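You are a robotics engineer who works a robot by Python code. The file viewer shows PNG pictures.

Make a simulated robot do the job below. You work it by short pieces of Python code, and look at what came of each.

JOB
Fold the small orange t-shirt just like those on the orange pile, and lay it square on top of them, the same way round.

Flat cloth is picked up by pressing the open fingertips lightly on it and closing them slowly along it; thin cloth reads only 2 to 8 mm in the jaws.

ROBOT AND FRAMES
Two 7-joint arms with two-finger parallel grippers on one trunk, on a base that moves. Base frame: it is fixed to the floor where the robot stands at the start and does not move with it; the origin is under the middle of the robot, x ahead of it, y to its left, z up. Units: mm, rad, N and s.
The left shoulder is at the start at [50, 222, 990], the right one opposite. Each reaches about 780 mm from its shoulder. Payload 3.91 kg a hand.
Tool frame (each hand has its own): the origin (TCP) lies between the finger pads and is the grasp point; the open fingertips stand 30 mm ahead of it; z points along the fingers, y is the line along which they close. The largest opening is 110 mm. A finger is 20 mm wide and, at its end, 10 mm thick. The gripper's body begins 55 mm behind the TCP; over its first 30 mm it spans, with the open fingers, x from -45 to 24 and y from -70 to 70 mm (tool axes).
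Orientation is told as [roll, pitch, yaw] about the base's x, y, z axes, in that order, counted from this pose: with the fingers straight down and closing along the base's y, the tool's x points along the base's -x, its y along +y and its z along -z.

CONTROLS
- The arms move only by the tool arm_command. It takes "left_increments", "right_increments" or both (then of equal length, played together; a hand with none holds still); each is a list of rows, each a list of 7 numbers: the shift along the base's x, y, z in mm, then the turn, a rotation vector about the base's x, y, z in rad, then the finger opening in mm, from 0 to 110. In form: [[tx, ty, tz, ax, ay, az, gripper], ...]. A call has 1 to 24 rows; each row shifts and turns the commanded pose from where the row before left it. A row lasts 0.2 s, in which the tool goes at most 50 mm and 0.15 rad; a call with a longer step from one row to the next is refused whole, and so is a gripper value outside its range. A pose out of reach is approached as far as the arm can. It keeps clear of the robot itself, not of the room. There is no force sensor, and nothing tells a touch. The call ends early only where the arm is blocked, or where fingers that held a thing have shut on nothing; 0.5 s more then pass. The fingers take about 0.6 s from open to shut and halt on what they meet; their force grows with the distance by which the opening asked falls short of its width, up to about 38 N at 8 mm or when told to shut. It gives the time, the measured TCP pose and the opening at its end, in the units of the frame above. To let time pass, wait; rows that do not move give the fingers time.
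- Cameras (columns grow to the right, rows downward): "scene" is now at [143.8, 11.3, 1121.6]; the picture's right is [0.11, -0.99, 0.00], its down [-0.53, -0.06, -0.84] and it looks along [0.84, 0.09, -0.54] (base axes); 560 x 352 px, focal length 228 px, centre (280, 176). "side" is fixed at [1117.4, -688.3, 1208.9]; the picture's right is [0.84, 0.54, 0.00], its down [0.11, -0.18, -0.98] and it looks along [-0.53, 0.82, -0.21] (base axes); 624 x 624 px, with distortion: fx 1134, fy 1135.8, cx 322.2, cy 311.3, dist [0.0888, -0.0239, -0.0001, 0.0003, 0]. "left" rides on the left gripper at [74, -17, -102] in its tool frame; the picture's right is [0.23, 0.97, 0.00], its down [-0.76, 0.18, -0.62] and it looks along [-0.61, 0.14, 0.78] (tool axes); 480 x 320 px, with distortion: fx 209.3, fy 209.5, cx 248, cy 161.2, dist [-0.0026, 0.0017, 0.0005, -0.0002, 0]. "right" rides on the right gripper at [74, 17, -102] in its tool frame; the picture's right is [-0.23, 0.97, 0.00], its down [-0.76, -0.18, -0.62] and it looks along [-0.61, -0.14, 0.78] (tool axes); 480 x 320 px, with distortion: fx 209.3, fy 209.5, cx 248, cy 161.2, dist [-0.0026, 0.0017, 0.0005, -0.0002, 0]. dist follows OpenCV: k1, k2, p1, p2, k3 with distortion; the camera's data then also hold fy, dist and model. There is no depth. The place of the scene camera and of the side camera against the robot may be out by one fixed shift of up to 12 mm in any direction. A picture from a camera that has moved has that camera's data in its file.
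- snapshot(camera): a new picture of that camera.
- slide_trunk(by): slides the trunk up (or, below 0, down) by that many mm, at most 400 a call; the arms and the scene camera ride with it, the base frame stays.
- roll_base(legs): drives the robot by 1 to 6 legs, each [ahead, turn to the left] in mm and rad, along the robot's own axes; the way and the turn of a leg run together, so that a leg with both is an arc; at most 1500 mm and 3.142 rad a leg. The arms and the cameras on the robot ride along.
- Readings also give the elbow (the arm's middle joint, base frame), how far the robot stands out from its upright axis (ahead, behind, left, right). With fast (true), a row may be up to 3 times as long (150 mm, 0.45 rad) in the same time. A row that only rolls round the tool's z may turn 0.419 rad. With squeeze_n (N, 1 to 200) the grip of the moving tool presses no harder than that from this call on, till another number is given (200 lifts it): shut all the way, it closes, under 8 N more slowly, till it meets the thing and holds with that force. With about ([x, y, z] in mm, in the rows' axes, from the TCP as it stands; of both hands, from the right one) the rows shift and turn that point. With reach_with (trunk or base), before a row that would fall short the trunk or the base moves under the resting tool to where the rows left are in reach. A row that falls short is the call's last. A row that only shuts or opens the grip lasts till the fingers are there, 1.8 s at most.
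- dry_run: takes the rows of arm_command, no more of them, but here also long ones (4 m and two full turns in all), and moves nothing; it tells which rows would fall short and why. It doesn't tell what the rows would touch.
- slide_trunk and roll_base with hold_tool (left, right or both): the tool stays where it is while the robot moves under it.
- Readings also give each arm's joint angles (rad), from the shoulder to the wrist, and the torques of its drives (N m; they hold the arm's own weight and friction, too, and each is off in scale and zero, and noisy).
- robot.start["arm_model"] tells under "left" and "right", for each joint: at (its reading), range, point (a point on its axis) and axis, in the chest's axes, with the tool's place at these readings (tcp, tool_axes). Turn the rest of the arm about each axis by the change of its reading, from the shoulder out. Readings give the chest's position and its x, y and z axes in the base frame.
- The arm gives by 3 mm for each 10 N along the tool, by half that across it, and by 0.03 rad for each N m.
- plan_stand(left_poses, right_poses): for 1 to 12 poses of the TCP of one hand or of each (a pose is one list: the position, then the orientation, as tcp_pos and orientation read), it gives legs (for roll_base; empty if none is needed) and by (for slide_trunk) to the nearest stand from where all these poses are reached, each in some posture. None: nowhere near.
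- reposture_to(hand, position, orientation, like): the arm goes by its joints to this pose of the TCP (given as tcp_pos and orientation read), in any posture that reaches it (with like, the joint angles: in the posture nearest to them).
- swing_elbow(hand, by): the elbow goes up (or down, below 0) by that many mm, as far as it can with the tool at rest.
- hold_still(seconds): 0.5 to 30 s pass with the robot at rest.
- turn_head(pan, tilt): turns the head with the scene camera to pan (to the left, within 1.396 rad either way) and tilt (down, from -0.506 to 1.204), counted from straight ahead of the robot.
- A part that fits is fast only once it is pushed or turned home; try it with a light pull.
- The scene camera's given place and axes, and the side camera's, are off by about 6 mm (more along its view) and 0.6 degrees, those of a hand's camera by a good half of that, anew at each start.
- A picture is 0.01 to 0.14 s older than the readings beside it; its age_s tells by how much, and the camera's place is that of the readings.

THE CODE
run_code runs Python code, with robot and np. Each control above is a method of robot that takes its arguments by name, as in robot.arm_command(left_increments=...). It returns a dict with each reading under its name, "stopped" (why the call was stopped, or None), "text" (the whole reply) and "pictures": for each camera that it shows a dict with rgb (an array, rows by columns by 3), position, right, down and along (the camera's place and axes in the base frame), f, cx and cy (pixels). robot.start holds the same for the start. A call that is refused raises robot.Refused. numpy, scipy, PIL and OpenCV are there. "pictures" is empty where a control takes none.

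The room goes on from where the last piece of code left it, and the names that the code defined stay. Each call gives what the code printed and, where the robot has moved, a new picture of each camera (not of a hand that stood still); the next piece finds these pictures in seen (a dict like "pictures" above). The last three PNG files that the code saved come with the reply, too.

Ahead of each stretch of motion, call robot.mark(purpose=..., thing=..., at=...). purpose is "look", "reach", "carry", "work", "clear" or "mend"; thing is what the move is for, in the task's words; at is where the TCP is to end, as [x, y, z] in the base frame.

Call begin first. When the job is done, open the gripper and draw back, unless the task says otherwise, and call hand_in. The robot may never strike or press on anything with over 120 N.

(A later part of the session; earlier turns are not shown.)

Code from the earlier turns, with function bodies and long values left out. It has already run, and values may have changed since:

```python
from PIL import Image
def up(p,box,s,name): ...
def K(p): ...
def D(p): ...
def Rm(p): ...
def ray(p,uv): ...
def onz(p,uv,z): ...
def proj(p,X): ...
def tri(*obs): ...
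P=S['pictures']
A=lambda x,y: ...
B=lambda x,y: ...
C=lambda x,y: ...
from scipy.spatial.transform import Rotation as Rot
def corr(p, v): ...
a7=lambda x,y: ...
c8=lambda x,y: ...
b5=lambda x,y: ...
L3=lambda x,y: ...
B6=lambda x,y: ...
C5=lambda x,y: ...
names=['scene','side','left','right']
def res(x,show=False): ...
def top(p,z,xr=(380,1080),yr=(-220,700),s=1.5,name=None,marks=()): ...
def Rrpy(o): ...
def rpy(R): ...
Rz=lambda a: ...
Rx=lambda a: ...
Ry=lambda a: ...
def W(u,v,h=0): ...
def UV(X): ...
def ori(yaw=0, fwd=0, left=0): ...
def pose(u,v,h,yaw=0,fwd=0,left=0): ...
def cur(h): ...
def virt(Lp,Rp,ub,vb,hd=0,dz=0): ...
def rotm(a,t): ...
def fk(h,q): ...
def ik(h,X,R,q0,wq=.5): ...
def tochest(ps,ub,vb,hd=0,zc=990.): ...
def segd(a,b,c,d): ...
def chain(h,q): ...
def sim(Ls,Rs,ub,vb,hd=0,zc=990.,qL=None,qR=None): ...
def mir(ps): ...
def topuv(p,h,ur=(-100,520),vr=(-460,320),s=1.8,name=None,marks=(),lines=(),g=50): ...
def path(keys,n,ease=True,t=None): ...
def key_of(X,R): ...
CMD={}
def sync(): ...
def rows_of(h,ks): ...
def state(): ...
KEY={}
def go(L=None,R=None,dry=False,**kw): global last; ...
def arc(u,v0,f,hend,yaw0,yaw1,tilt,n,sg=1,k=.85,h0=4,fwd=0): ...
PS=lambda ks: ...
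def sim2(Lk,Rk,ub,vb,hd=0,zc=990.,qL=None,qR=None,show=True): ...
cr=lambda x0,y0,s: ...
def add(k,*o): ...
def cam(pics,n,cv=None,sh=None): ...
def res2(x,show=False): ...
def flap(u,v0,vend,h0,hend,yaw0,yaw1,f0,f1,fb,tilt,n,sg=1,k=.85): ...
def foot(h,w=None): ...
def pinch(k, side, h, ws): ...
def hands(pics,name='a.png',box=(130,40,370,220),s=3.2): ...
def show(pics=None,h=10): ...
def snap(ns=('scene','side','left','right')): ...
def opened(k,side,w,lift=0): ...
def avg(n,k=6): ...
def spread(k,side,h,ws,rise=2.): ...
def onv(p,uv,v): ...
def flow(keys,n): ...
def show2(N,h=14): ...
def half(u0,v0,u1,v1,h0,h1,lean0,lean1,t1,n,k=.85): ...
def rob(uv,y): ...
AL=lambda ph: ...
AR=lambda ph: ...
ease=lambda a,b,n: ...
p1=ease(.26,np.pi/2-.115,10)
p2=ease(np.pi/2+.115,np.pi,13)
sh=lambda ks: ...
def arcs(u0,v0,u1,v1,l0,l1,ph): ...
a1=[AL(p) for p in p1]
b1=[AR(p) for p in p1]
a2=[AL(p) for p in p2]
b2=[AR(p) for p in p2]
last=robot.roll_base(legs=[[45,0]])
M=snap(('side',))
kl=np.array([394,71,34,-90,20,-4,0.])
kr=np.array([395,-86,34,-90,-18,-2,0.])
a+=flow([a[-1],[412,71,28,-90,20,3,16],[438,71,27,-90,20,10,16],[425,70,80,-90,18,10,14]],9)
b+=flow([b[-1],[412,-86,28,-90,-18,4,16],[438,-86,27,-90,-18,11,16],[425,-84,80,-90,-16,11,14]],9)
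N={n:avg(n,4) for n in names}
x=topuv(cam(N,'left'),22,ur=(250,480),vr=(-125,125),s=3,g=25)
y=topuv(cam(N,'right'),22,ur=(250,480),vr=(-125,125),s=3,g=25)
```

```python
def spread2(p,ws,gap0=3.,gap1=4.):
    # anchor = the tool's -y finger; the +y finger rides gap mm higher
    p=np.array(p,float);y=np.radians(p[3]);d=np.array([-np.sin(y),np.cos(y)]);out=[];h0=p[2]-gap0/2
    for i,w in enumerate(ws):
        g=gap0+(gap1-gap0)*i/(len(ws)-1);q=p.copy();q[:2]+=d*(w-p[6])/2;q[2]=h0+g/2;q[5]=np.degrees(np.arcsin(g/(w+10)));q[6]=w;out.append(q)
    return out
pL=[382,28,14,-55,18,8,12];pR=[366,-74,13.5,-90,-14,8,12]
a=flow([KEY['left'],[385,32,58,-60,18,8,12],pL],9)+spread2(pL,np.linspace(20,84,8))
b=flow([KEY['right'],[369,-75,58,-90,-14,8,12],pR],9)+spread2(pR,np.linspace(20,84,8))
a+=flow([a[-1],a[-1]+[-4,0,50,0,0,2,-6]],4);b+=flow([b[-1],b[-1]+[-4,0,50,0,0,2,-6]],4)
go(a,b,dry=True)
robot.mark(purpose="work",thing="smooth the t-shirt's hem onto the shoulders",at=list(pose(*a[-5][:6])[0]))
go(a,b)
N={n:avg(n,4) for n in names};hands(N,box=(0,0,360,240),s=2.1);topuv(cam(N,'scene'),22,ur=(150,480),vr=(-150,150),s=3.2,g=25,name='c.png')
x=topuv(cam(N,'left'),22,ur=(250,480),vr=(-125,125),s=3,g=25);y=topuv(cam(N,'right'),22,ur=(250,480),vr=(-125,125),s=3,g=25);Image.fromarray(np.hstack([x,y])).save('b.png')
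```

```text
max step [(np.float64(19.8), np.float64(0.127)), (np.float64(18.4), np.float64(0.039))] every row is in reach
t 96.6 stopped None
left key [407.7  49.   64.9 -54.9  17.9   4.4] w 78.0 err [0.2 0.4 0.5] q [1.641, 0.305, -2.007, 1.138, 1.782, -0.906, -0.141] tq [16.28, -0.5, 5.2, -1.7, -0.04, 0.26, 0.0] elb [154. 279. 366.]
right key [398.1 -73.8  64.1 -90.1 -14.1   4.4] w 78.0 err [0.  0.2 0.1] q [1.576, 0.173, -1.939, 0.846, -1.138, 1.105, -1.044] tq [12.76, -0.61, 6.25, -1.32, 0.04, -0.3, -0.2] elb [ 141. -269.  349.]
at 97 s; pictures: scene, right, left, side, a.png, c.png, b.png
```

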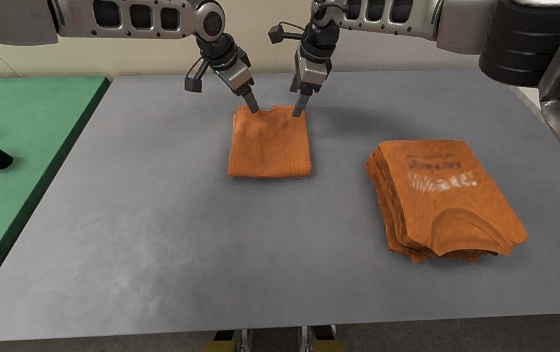

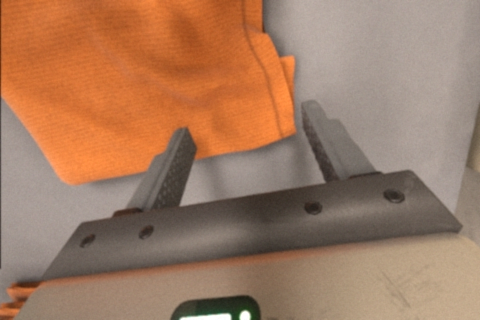

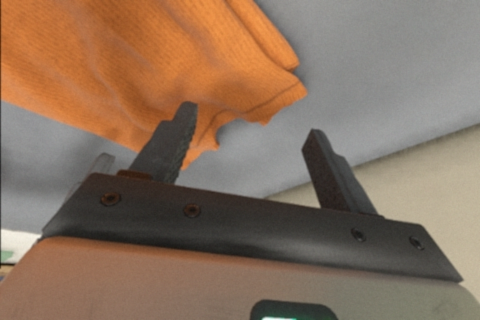

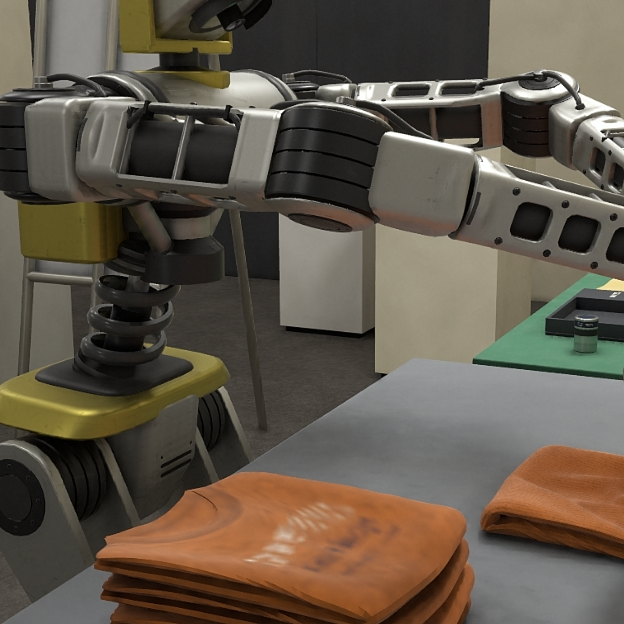

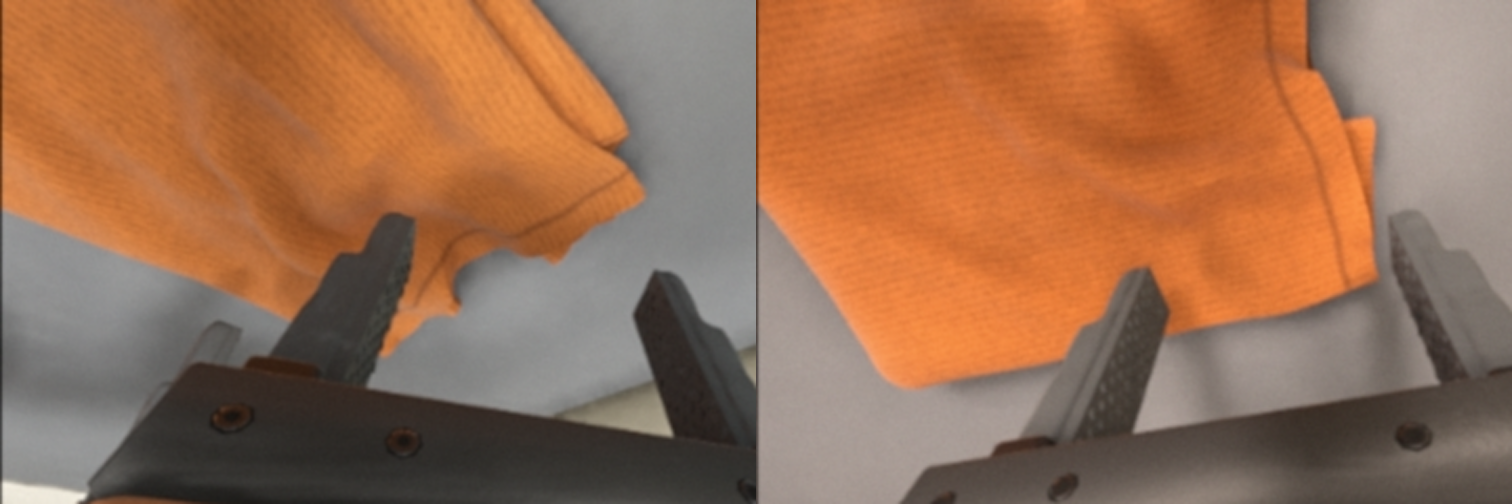

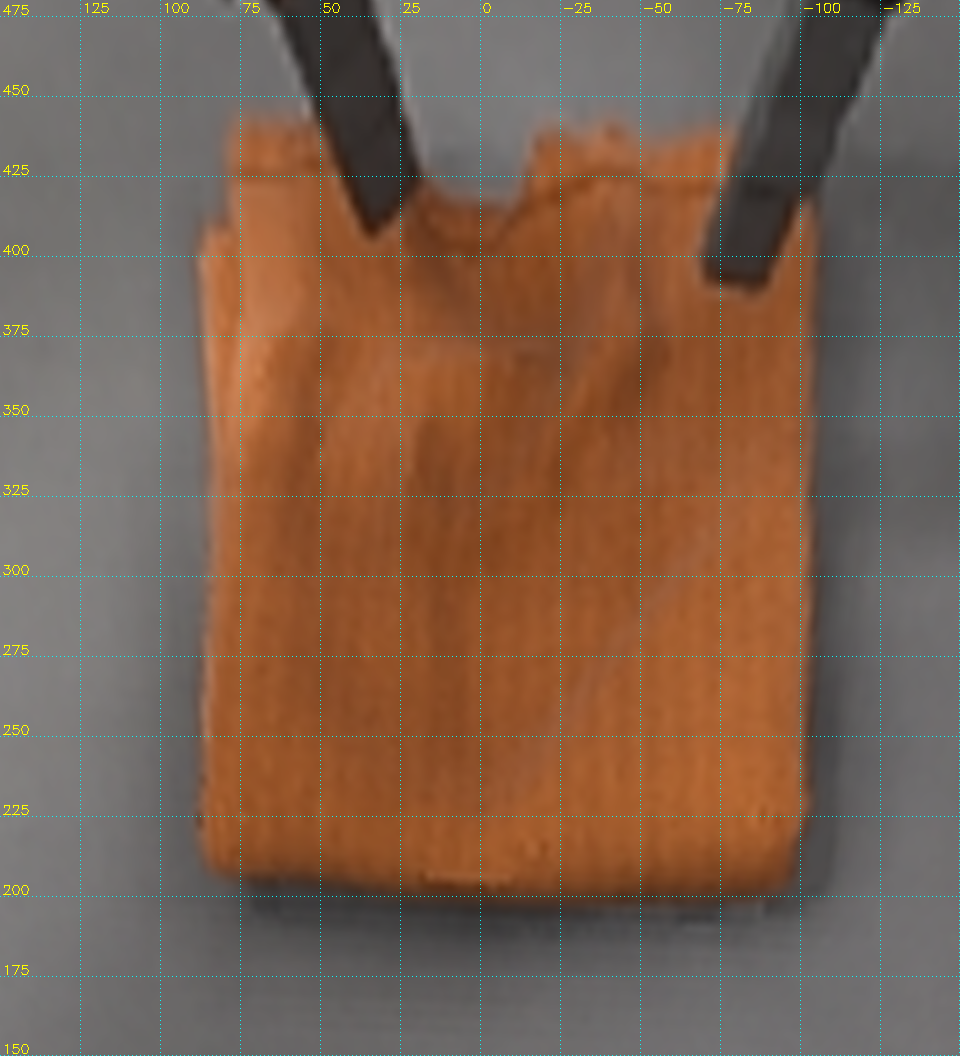

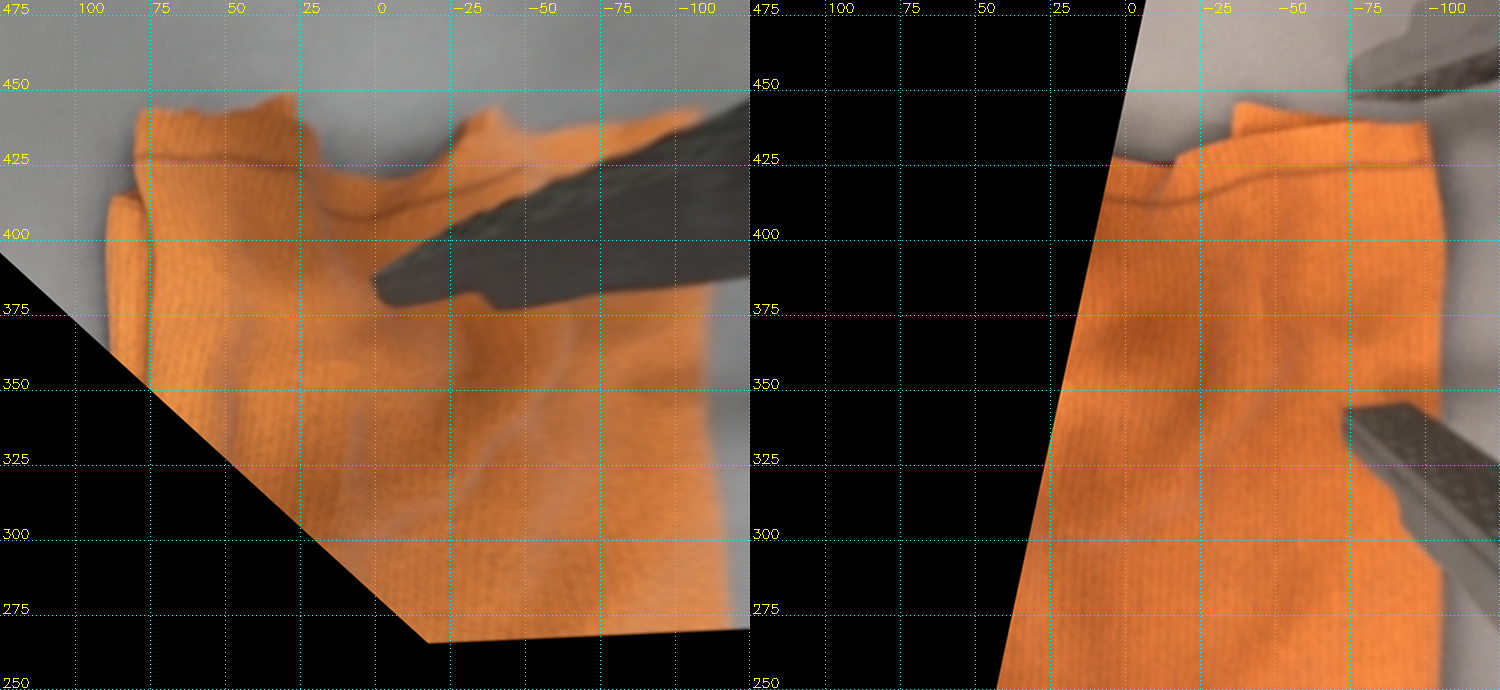

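```python
qLc=np.array(last['left_joint angles']);qRc=np.array(last['right_joint angles'])
def both(ks,sep=150,ll=16,lr=0):
    return [np.array([k[0],k[1]+sep/2,k[2],-90,ll,k[3],0.]) for k in ks],[np.array([k[0],k[1]-sep/2,k[2],-90,lr,k[3],0.]) for k in ks]
qa,qb=sim2(*both([[222,-5,14,12],[190,-20,200,4],[130,-40,335,-4]]),-196,-2,-.04,1149,qL=qLc,qR=qRc)
for hd in(-.3,-.4):
    print(hd);sim2(*both([[90,-130,335,-4],[-20,-328,320,-6],[-5,-328,275,-10],[110,-328,225,-16],[232,-328,108,-20],[270,-328,108,-5]]),-196,-2,hd,1149,qL=qa,qR=qb)
```

```text
L [ 1.64  0.65 -2.13  1.99  1.18 -0.77 -0.07] 0 wr [ 369.  147. -133.] R [ 1.61  0.39 -2.04  1.86 -1.9   1.11 -0.03] 0 wr [ 375.  -63. -125.] d 175
 L [ 1.95  0.72 -1.8   2.07  1.83 -1.17 -0.24] 0 wr [366. 132.  57.] R [ 1.92  0.53 -1.74  1.95 -1.36  1.46 -0.22] 0 wr [374. -78.  65.] d 175
 L [ 2.17  0.64 -1.58  1.95  2.26 -1.45 -0.17] 0 wr [337. 111. 192.] R [ 2.14  0.59 -1.54  1.88 -0.94  1.76 -0.25] 0 wr [346. -99. 200.] d 175
-0.3
 L [ 2.28  0.63 -1.6   2.09  2.27 -1.34  0.21] 0 wr [285.  96. 192.] R [ 2.1   0.6  -1.5   1.88 -0.97  1.81 -0.51] 0 wr [ 348. -105.  200.] d 175
 L [ 2.31 -0.13 -1.58  1.61  2.28 -1.16  0.44] 0 wr [ 246. -123.  176.] R [ 2.69  1.28 -2.14  2.07 -1.01  1.98 -1.07] 0 wr [ 309. -324.  185.] d 175
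 L [ 2.2  -0.11 -1.66  1.66  2.24 -1.06  0.42] 0 wr [ 274. -115.  129.] R [ 2.57  1.24 -2.21  2.08 -1.08  1.87 -1.09] 0 wr [ 337. -315.  138.] d 175
 L [ 1.94  0.   -1.76  1.43  2.23 -1.14  0.07] 0 wr [404. -74.  74.] R [ 2.2   0.83 -2.19  1.63 -1.07  1.69 -1.23] 0 wr [ 469. -275.   82.] d 175
 L [ 1.59 -0.08 -1.83  0.85  2.2  -1.26 -0.42] 0 wr [534. -34. -47.] R [ 1.73  0.37 -2.17  0.84 -1.07  1.63 -1.52] 0 wr [ 599. -234.  -39.] d 175
 L [ 1.67 -0.07 -1.92  0.96  2.05 -1.11 -0.35] 0 wr [519. -39. -35.] R [ 1.78  0.46 -2.14  1.   -1.13  1.37 -1.45] 0 wr [ 582. -240.  -27.] d 175
-0.4
 L [ 2.31  0.73 -1.6   2.16  2.27 -1.36  0.29] 0 wr [274. 124. 192.] R [ 2.09  0.48 -1.5   1.79 -0.99  1.8  -0.58] 0 wr [357. -70. 200.] d 175
 L [ 2.31 -0.04 -1.6   1.68  2.26 -1.15  0.52] 0 wr [257. -98. 176.] R [ 2.31  1.17 -1.77  2.   -1.05  1.98 -1.08] 0 wr [ 339. -292.  185.] d 175
 L [ 2.2  -0.01 -1.68  1.74  2.21 -1.05  0.5 ] 0 wr [284. -87. 129.] R [ 2.2   1.13 -1.84  2.   -1.12  1.9  -1.09] 0 wr [ 367. -280.  138.] d 175
 L [ 1.95  0.13 -1.78  1.54  2.19 -1.11  0.14] 0 wr [410. -34.  74.] R [ 1.97  0.73 -1.89  1.52 -1.18  1.81 -1.22] 0 wr [ 494. -227.   82.] d 175
 L [ 1.62  0.1  -1.84  1.04  2.18 -1.2  -0.33] 0 wr [535.  19. -47.] R [ 1.6   0.18 -1.95  0.57 -1.25  1.75 -1.61] 0 wr [ 620. -173.  -39.] d 175
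 L [ 1.7   0.1  -1.93  1.13  2.   -1.06 -0.25] 0 wr [520.  13. -35.] R [ 1.65  0.3  -1.9   0.8  -1.3   1.49 -1.51] 0 wr [ 603. -180.  -27.] d 175
at 97 s; pictures: none, as the robot has not moved
```

```python
gL=[224,68,42,-90,14,10,46];gR=[218,-79,42,-90,-5,10,46]
a=flow([KEY['left'],[310,60,80,-74,16,7,60],gL],10);b=flow([KEY['right'],[305,-77,80,-90,-9,7,60],gR],10)
go(a,b,dry=True)
robot.mark(purpose="reach",thing="the fold of the folded t-shirt",at=list(pose(224,68,12,-90,14,10)[0]))
go(a,b)
N={n:avg(n,3) for n in names}
x=topuv(cam(N,'left'),17,ur=(160,310),vr=(-10,140),s=5,lines=foot('left'),g=25)
y=topuv(cam(N,'right'),17,ur=(160,310),vr=(-150,0),s=5,lines=foot('right'),g=25)
Image.fromarray(np.hstack([x,y])).save('a.png');up(N['side'],(450,400,624,580),6,'b.png')
```

```text
max step [(np.float64(29.8), np.float64(0.1)), (np.float64(30.3), np.float64(0.031))] every row is in reach
t 99.1 stopped None
left key [223.6  68.1  42.1 -90.   14.    9.9] w 46.1 err [-0.3  0.1  0.1] q [1.784, 0.592, -2.19, 1.983, 1.368, -0.778, -0.106] tq [12.11, -0.66, 5.12, 0.04, -0.12, 0.17, 0.01] elb [120. 361. 397.]
right key [217.9 -78.6  41.9 -90.1  -5.3  10. ] w 47.0 err [-0.1  0.2 -0.1] q [1.843, 0.375, -2.227, 1.913, -1.7, 0.859, -0.059] tq [9.63, 1.15, 6.8, -0.79, -0.42, -0.35, -0.22] elb [ 117. -330.  419.]
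at 99 s; pictures: scene, right, left, side, a.png, b.png
```

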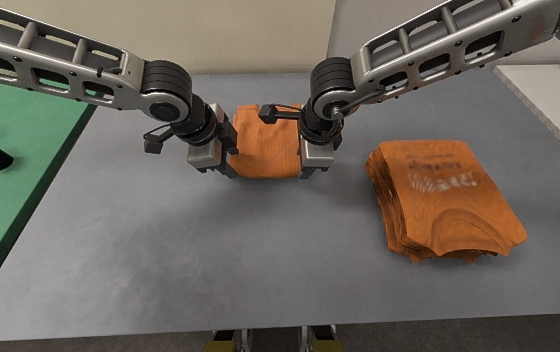

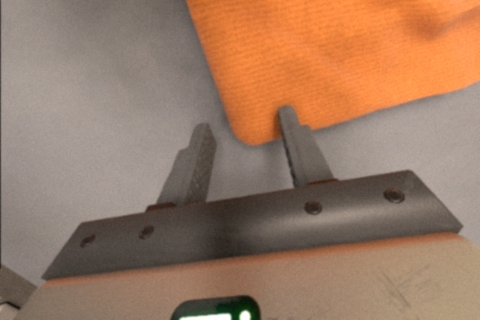

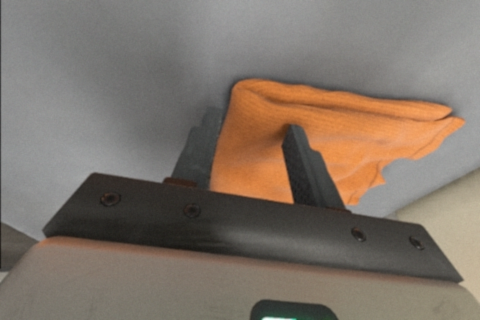

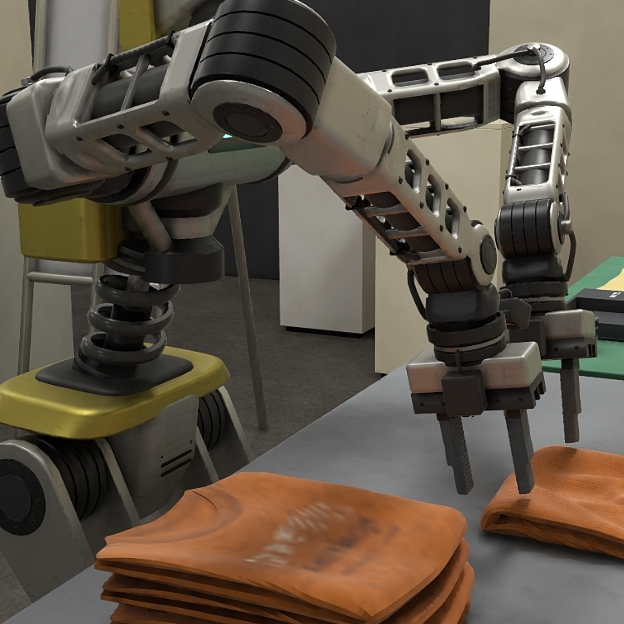

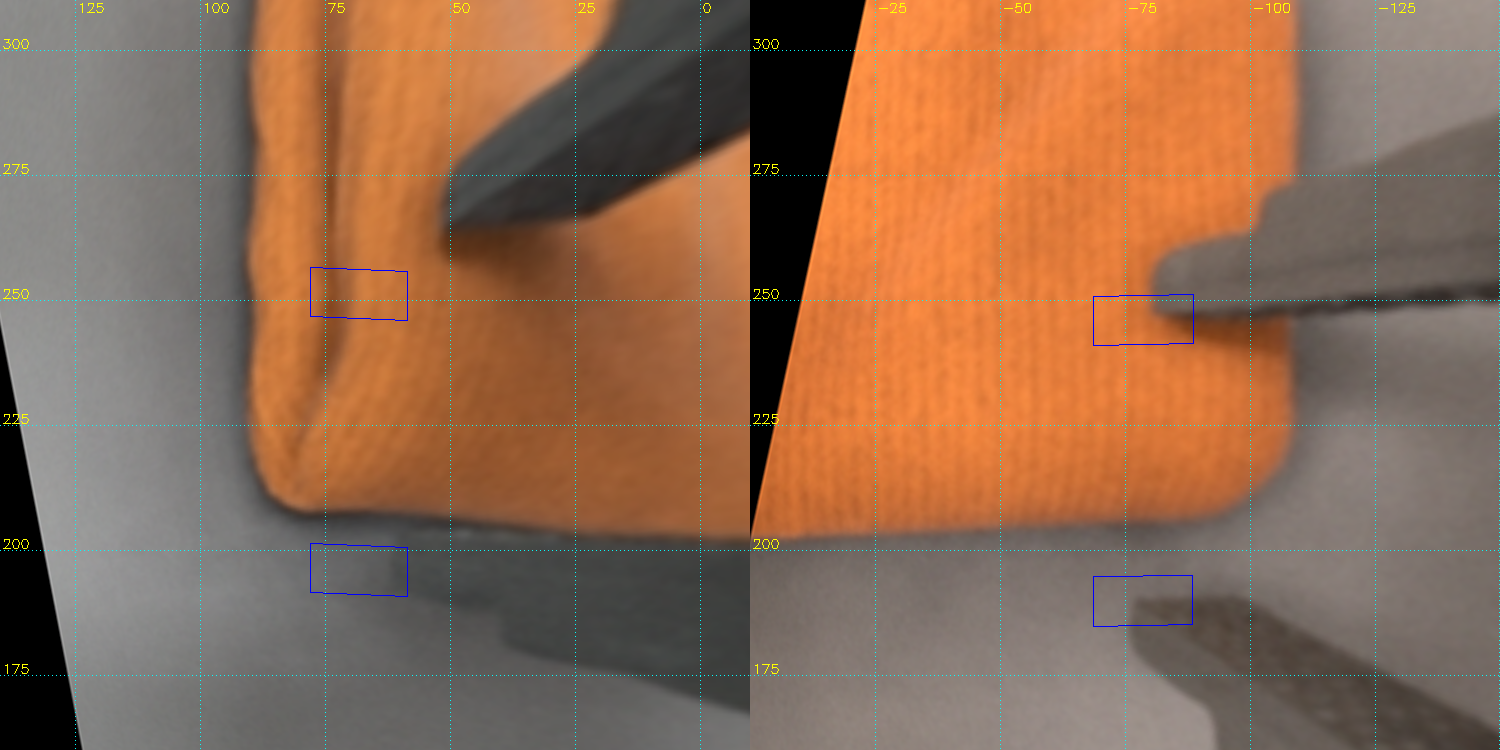

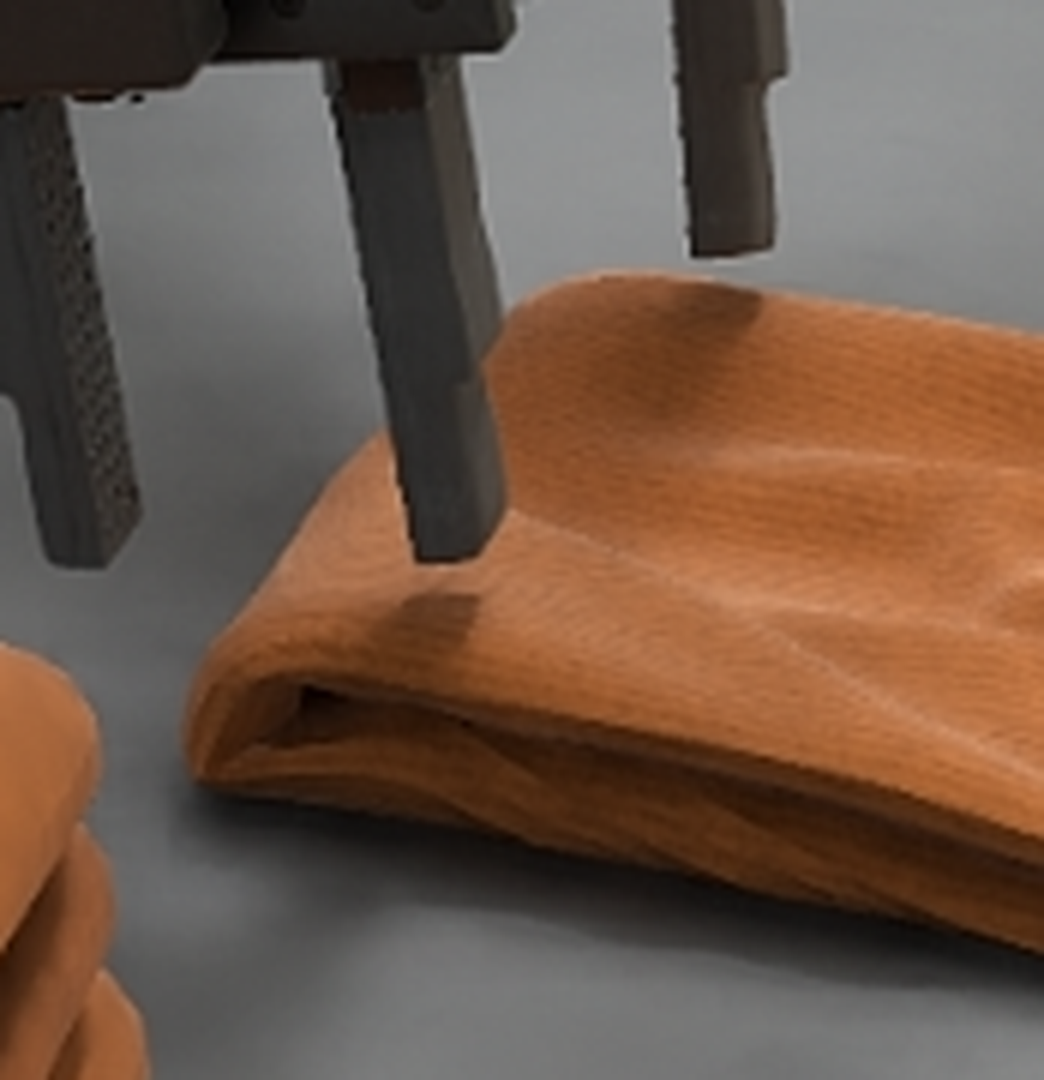

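```python
gL=[224,68,11.5,-90,14,10,46];gR=[222,-79,10,-90,-5,10,46]
robot.mark(purpose="work",thing="pinch the fold of the t-shirt",at=list(pose(241,68,14,-90,14,10)[0]))
ws=[42,37,32,27,22,17,12,6,0,0]
pa=pinch(gL,-1,11.5,ws);pb=pinch(gR,-1,10,ws)
for i in range(len(ws)):
    for p,g in((pa,gL),(pb,gR)):
        p[i][2]+=2*min(1,(i+1)/7);p[i][0]=g[0]+(46-max(ws[i],12))/2
a=path([KEY['left'],gL],5)+[np.array(gL)]+pa;b=path([KEY['right'],gR],5)+[np.array(gR)]+pb
go(a,b)
N=snap();hands(N,box=(100,0,400,220),s=2.5);up(N['side'],(450,400,624,580),6,'b.png');topuv(cam(N,'scene'),22,ur=(150,480),vr=(-150,150),s=3.2,g=25,name='c.png');
```

```text
t 107.8 stopped None
left key [241.2  67.3  15.2 -90.2  14.2  10.3] w 8.7 err [ 0.2 -0.5  1.6] q [1.676, 0.578, -2.154, 1.878, 1.333, -0.764, -0.168] tq [11.58, -0.03, 4.17, -0.23, -0.16, 0.03, 0.02] elb [126. 358. 371.]
right key [238.5 -78.6  13.7 -89.9  -5.3  10. ] w 8.7 err [-0.5  0.1  1.7] q [1.721, 0.372, -2.189, 1.789, -1.737, 0.871, -0.138] tq [9.47, 0.84, 5.43, -0.71, -0.38, 0.07, -0.15] elb [ 124. -329.  386.]
at 108 s; pictures: scene, right, left, side, a.png, b.png, c.png
```

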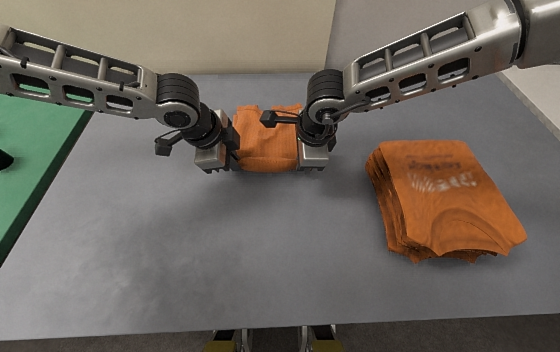

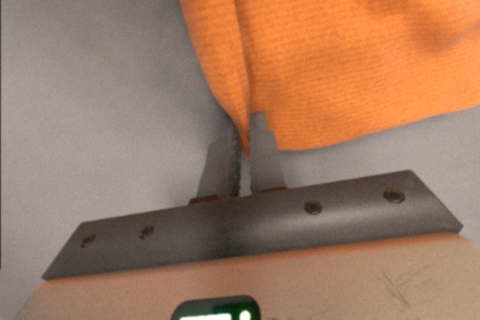

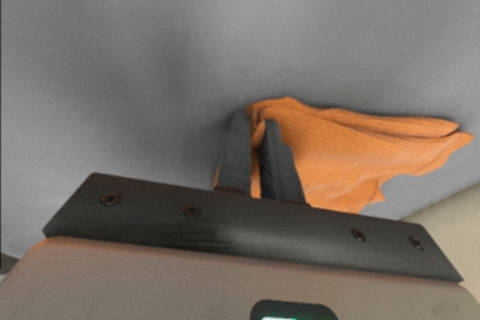

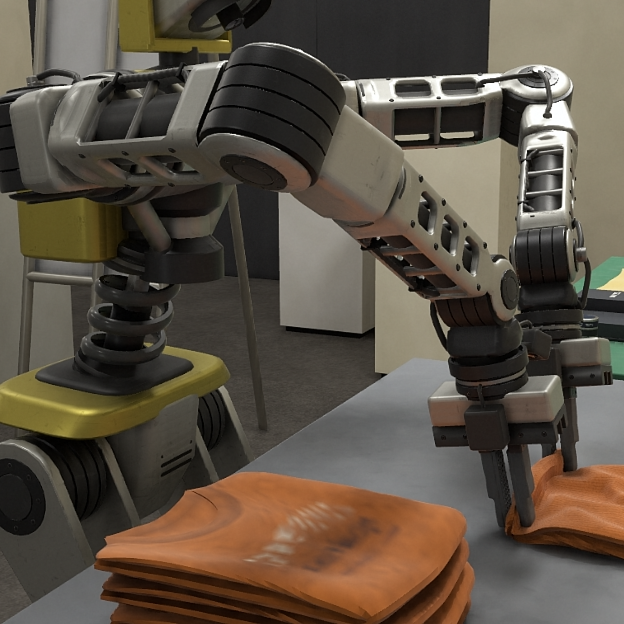

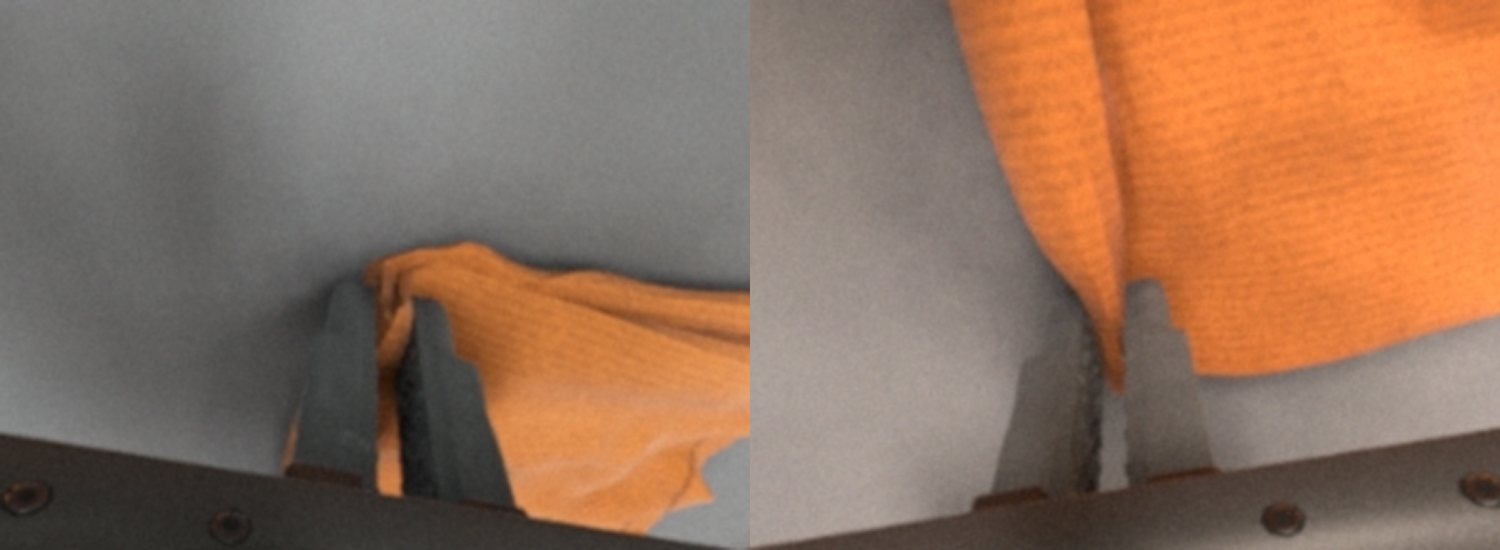

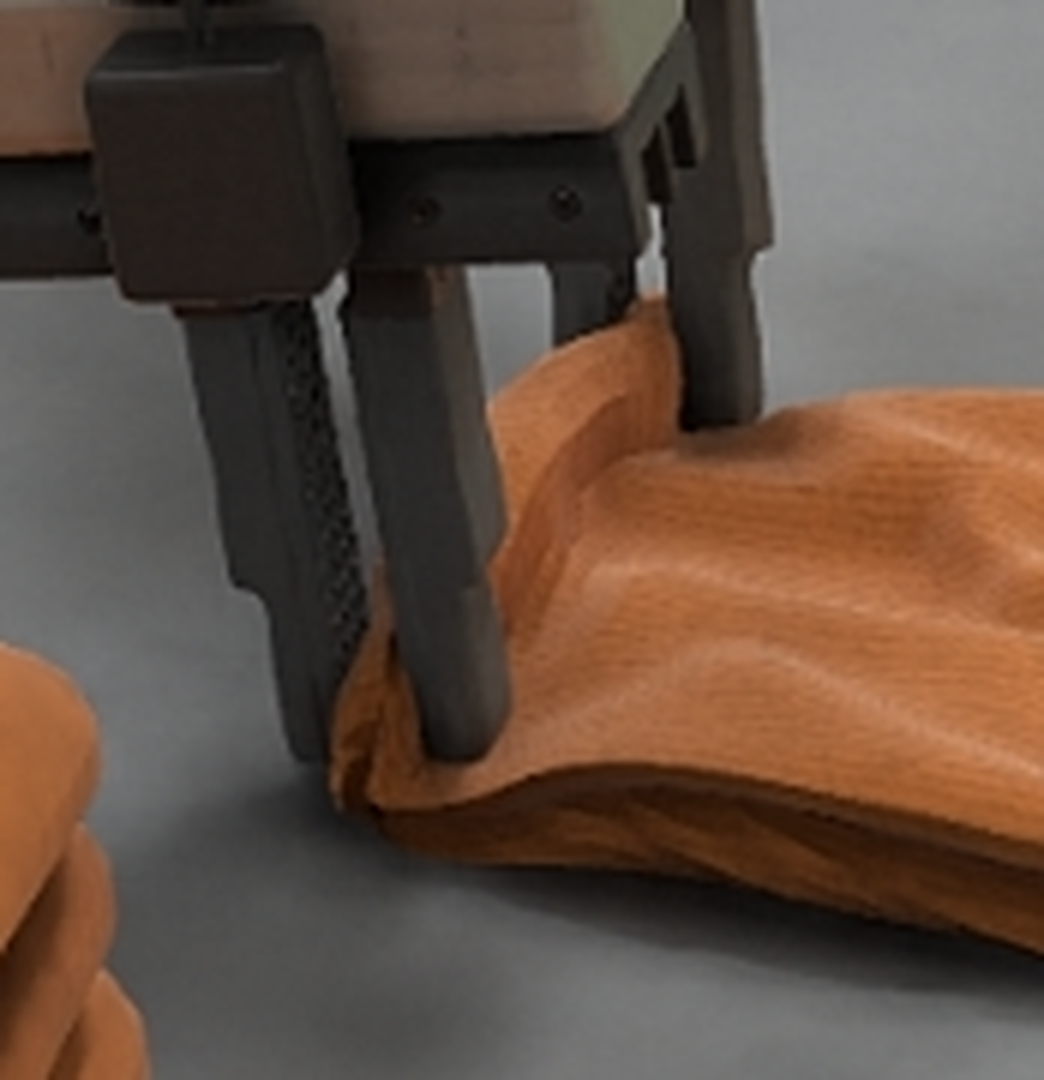

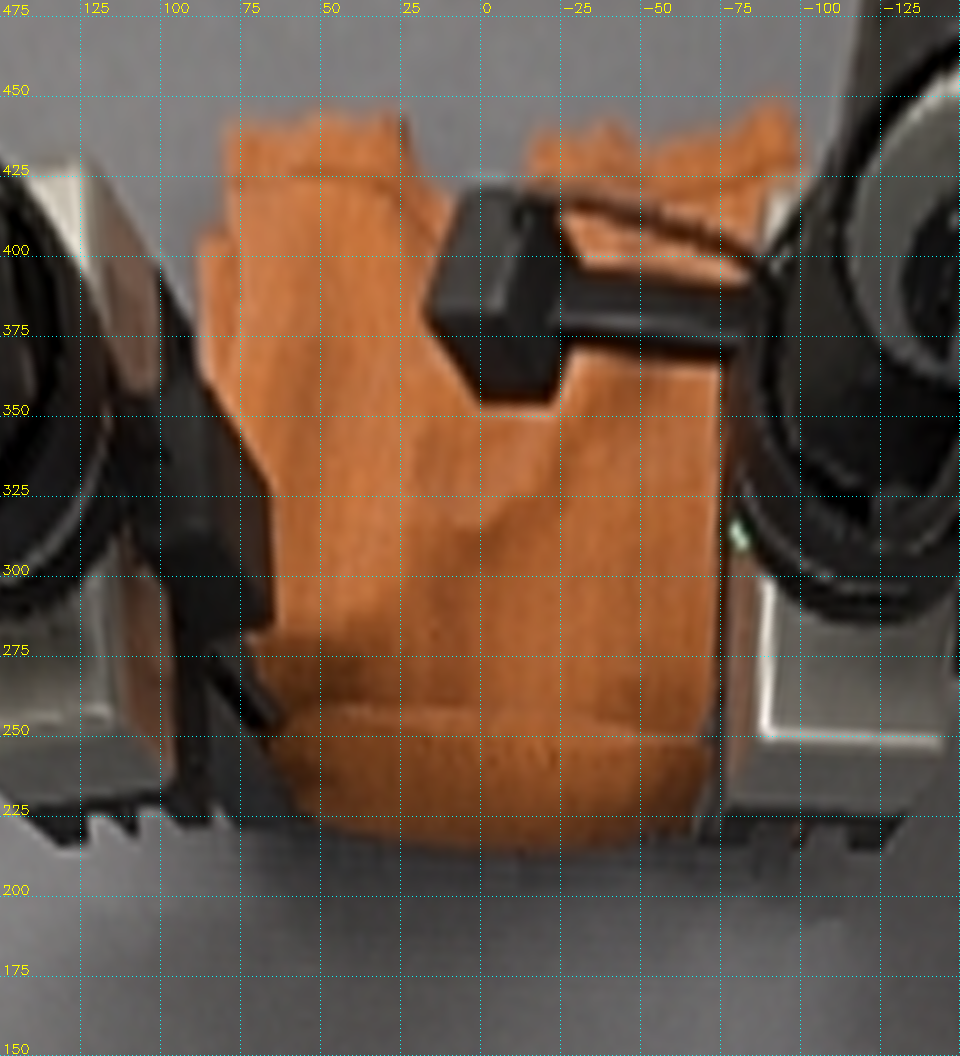

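```python
def pair(ks,sep=148):
    return [np.array([k[0]+1,k[1]+sep/2,k[2],-90,14,k[3],0.]) for k in ks],[np.array([k[0]-1,k[1]-sep/2,k[2],-90,-5,k[3],0.]) for k in ks]
def flow4(keys,n):
    ks=flow([[k[0],k[1],k[2],0,0,k[3],0] for k in keys],n);return [[k[0],k[1],k[2],k[5]] for k in ks]
a,b=pair(flow4([[240,-5.5,14,10],[246,-7,110,6],[225,-18,225,2],[140,-50,338,0]],18))
go(a,b,dry=True)
robot.mark(purpose="carry",thing="the folded t-shirt",at=list(pose(225,-254,108,-90,14,-18)[0]))
go(a,b)
N=snap();hands(N,box=(60,0,420,240),s=2.1);up(N['side'],(280,60,600,520),2.4,'b.png');up(N['scene'],(170,0,430,220),5,'c.png')
```

```text
max step [(np.float64(31.8), np.float64(0.02)), (np.float64(31.8), np.float64(0.02))] every row is in reach
t 111.9 stopped None
left key [141.4  24.5 338.2 -90.   13.9   0.3] w 8.4 err [0.2 0.5 0.2] q [2.271, 0.571, -1.674, 1.918, 2.257, -1.398, -0.199] tq [9.88, -0.63, 4.91, -3.72, 0.1, 0.08, -0.02] elb [ 69. 355. 521.]
right key [ 139.1 -124.   337.8  -90.    -5.1    0.2] w 8.4 err [-0.  -0.  -0.2] q [2.327, 0.679, -1.744, 1.936, -0.888, 1.576, -0.372] tq [7.39, -1.98, 6.65, -2.52, -0.02, -0.04, -0.16] elb [  19. -404.  519.]
at 112 s; pictures: scene, right, left, side, a.png, b.png, c.png
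```

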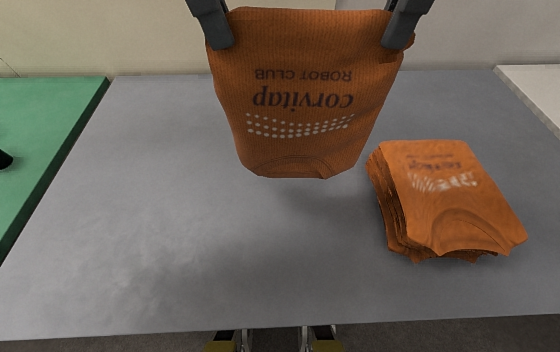

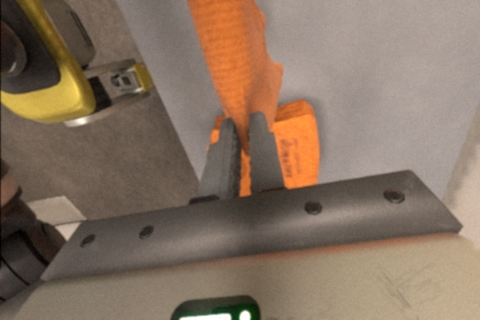

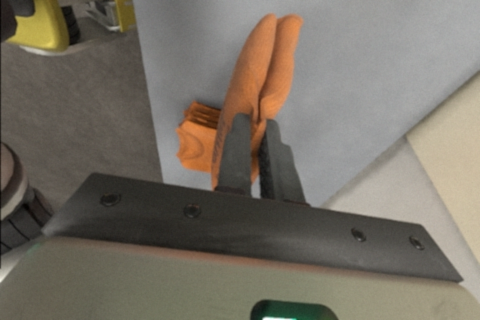

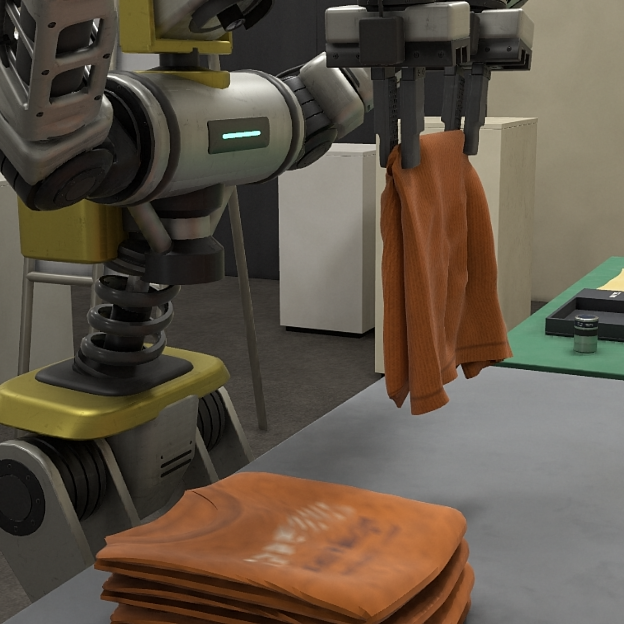

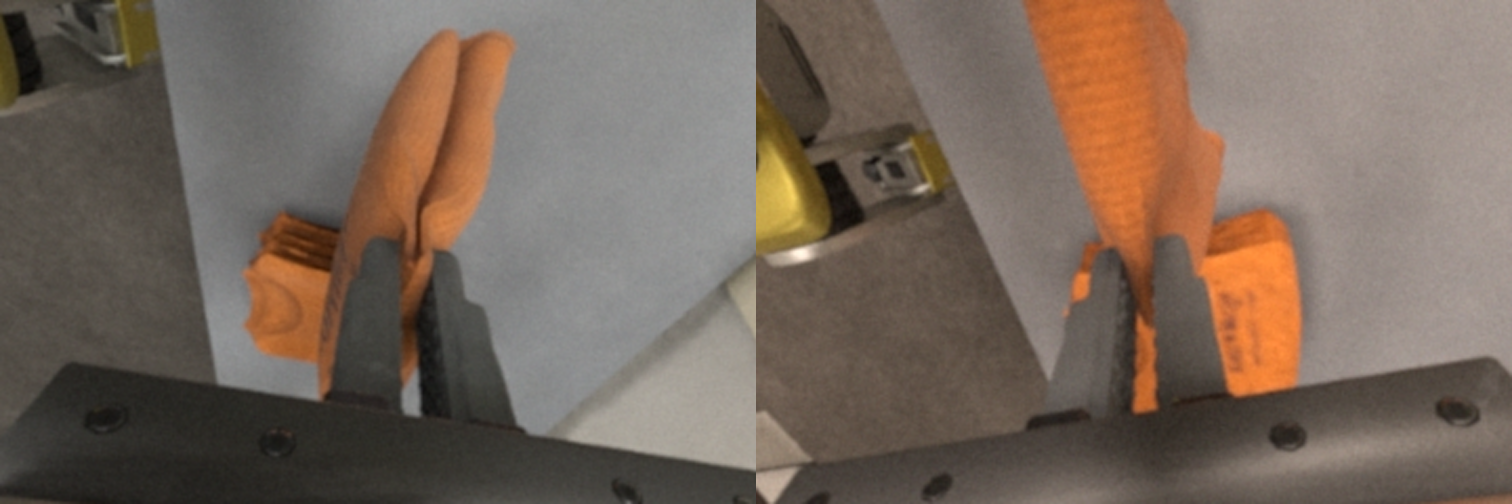

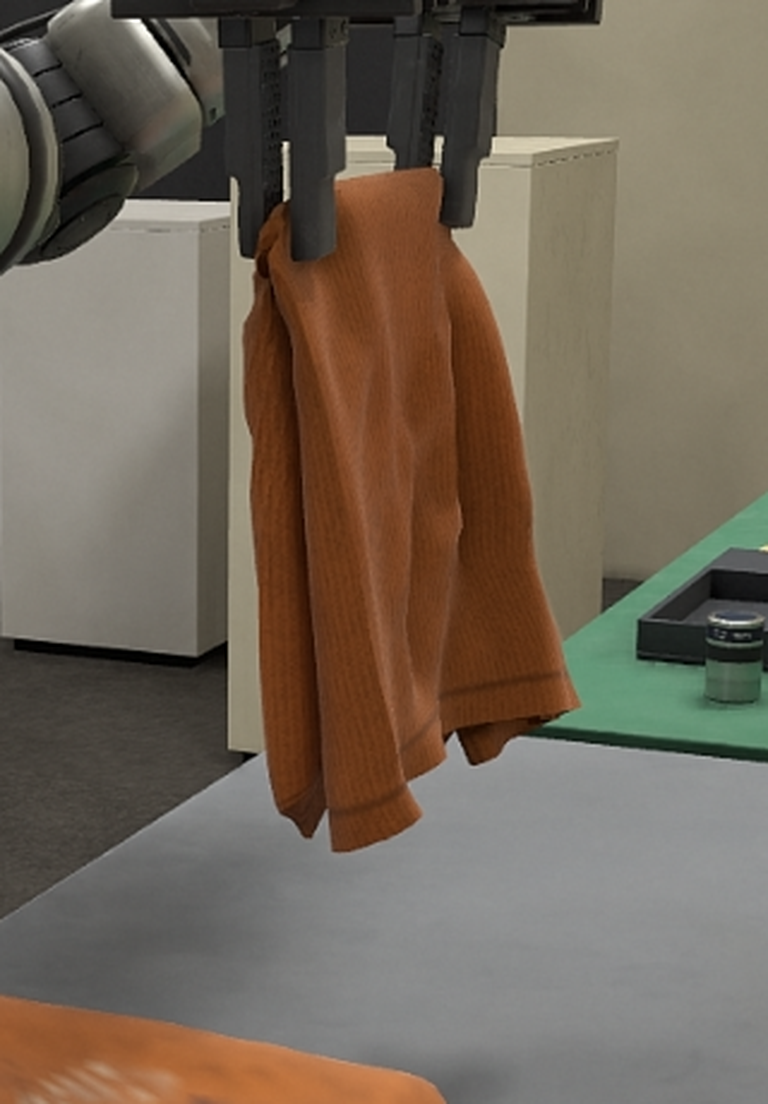

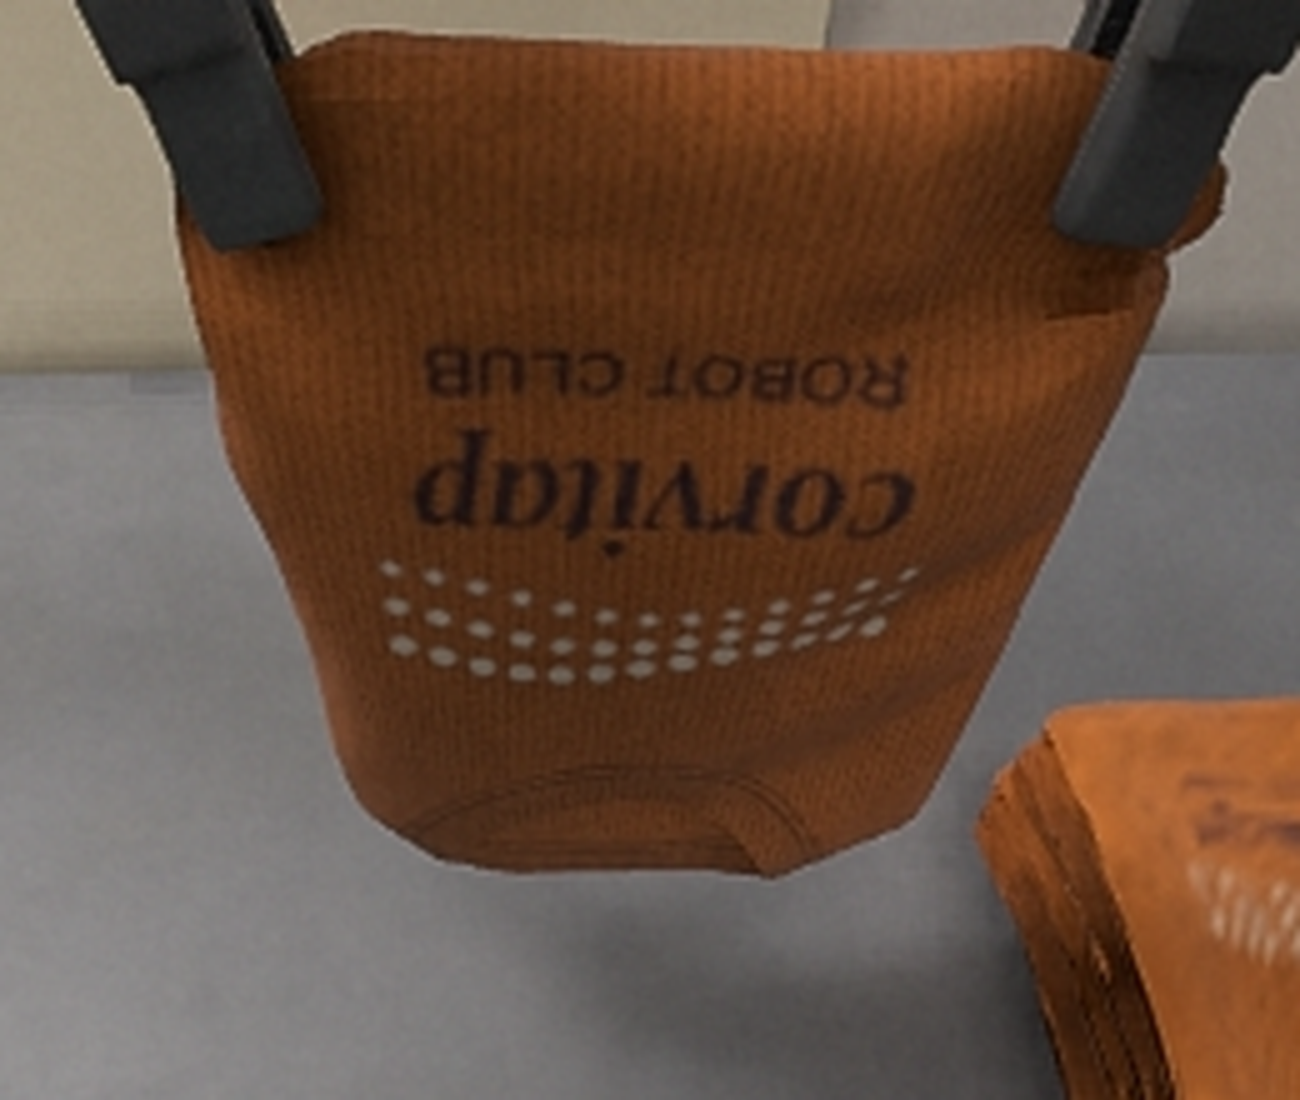

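```python
NH=N;sdp=cam(N,'side');b24=cr(280,60,2.4)
print('hem R',onv(sdp,b24(335,852),-140),'hem L',onv(sdp,b24(580,708),35),'collar R',onv(sdp,b24(310,838),-100),'sh R',onv(sdp,b24(275,808),-143))
PS0=avg('scene');up(PS0,(355,125,545,280),7,'a.png')
x=topuv(cam(PS0,'scene'),80,ur=(-30,280),vr=(-460,-200),s=3,g=25);y=topuv(cam(P,'scene'),80,ur=(-30,280),vr=(-460,-200),s=3,g=25);Image.fromarray(np.hstack([x,y])).save('b.png')
def vdry(a,b,turn):
    c=np.array(last['chest position'])*[1,1,0];out={}
    for h,ks in(('left',a),('right',b)):
        x,R=CMD[h];rows=[]
        for k in ks:
            X,Rr=pose(*k[:6]);X=c+Rz(-turn)@(X-c);Rr=Rz(-turn)@Rr
            rows.append([float(t) for t in list(X-x)+list(Rot.from_matrix(Rr@R.T).as_rotvec())+[0]]);x,R=X,Rr
        out[h+'_increments']=rows
    print(turn,robot.dry_run(**out)['text'])
ks=[[70,-220,338,0],[0,-310,330,-1],[-25,-328,305,-3],[-12,-328,275,-6],[45,-328,255,-12],[110,-328,222,-16],[170,-328,172,-18],[212,-328,122,-19],[232,-328,106,-20],[262,-328,104,-8]]
for t in(-.24,-.3):vdry(*pair(ks),t)
```

```text
hem R [ 164.5 -140.   124.3] hem L [206.3  35.  141.8] collar R [ 139.6 -100.   115.2] sh R [ 142.1 -143.   138.9]
Traceback (most recent call last):
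  File "code62", line 5, in <module>
    x=topuv(cam(PS0,'scene'),80,ur=(-30,280),vr=(-460,-200),s=3,g=25);y=topuv(cam(P,'scene'),80,ur=(-30,280),vr=(-460,-200),s=3,g=25);Image.fromarray(np.hstack([x,y])).save('b.png')
            ~~~^^^^^^^^^^^^^
  File "code18", line 21, in cam
    q=corr(pics[n],(CV if cv is None else cv)[n])
           ~~~~^^^
KeyError: 'scene'
at 112 s; pictures: a.png
```

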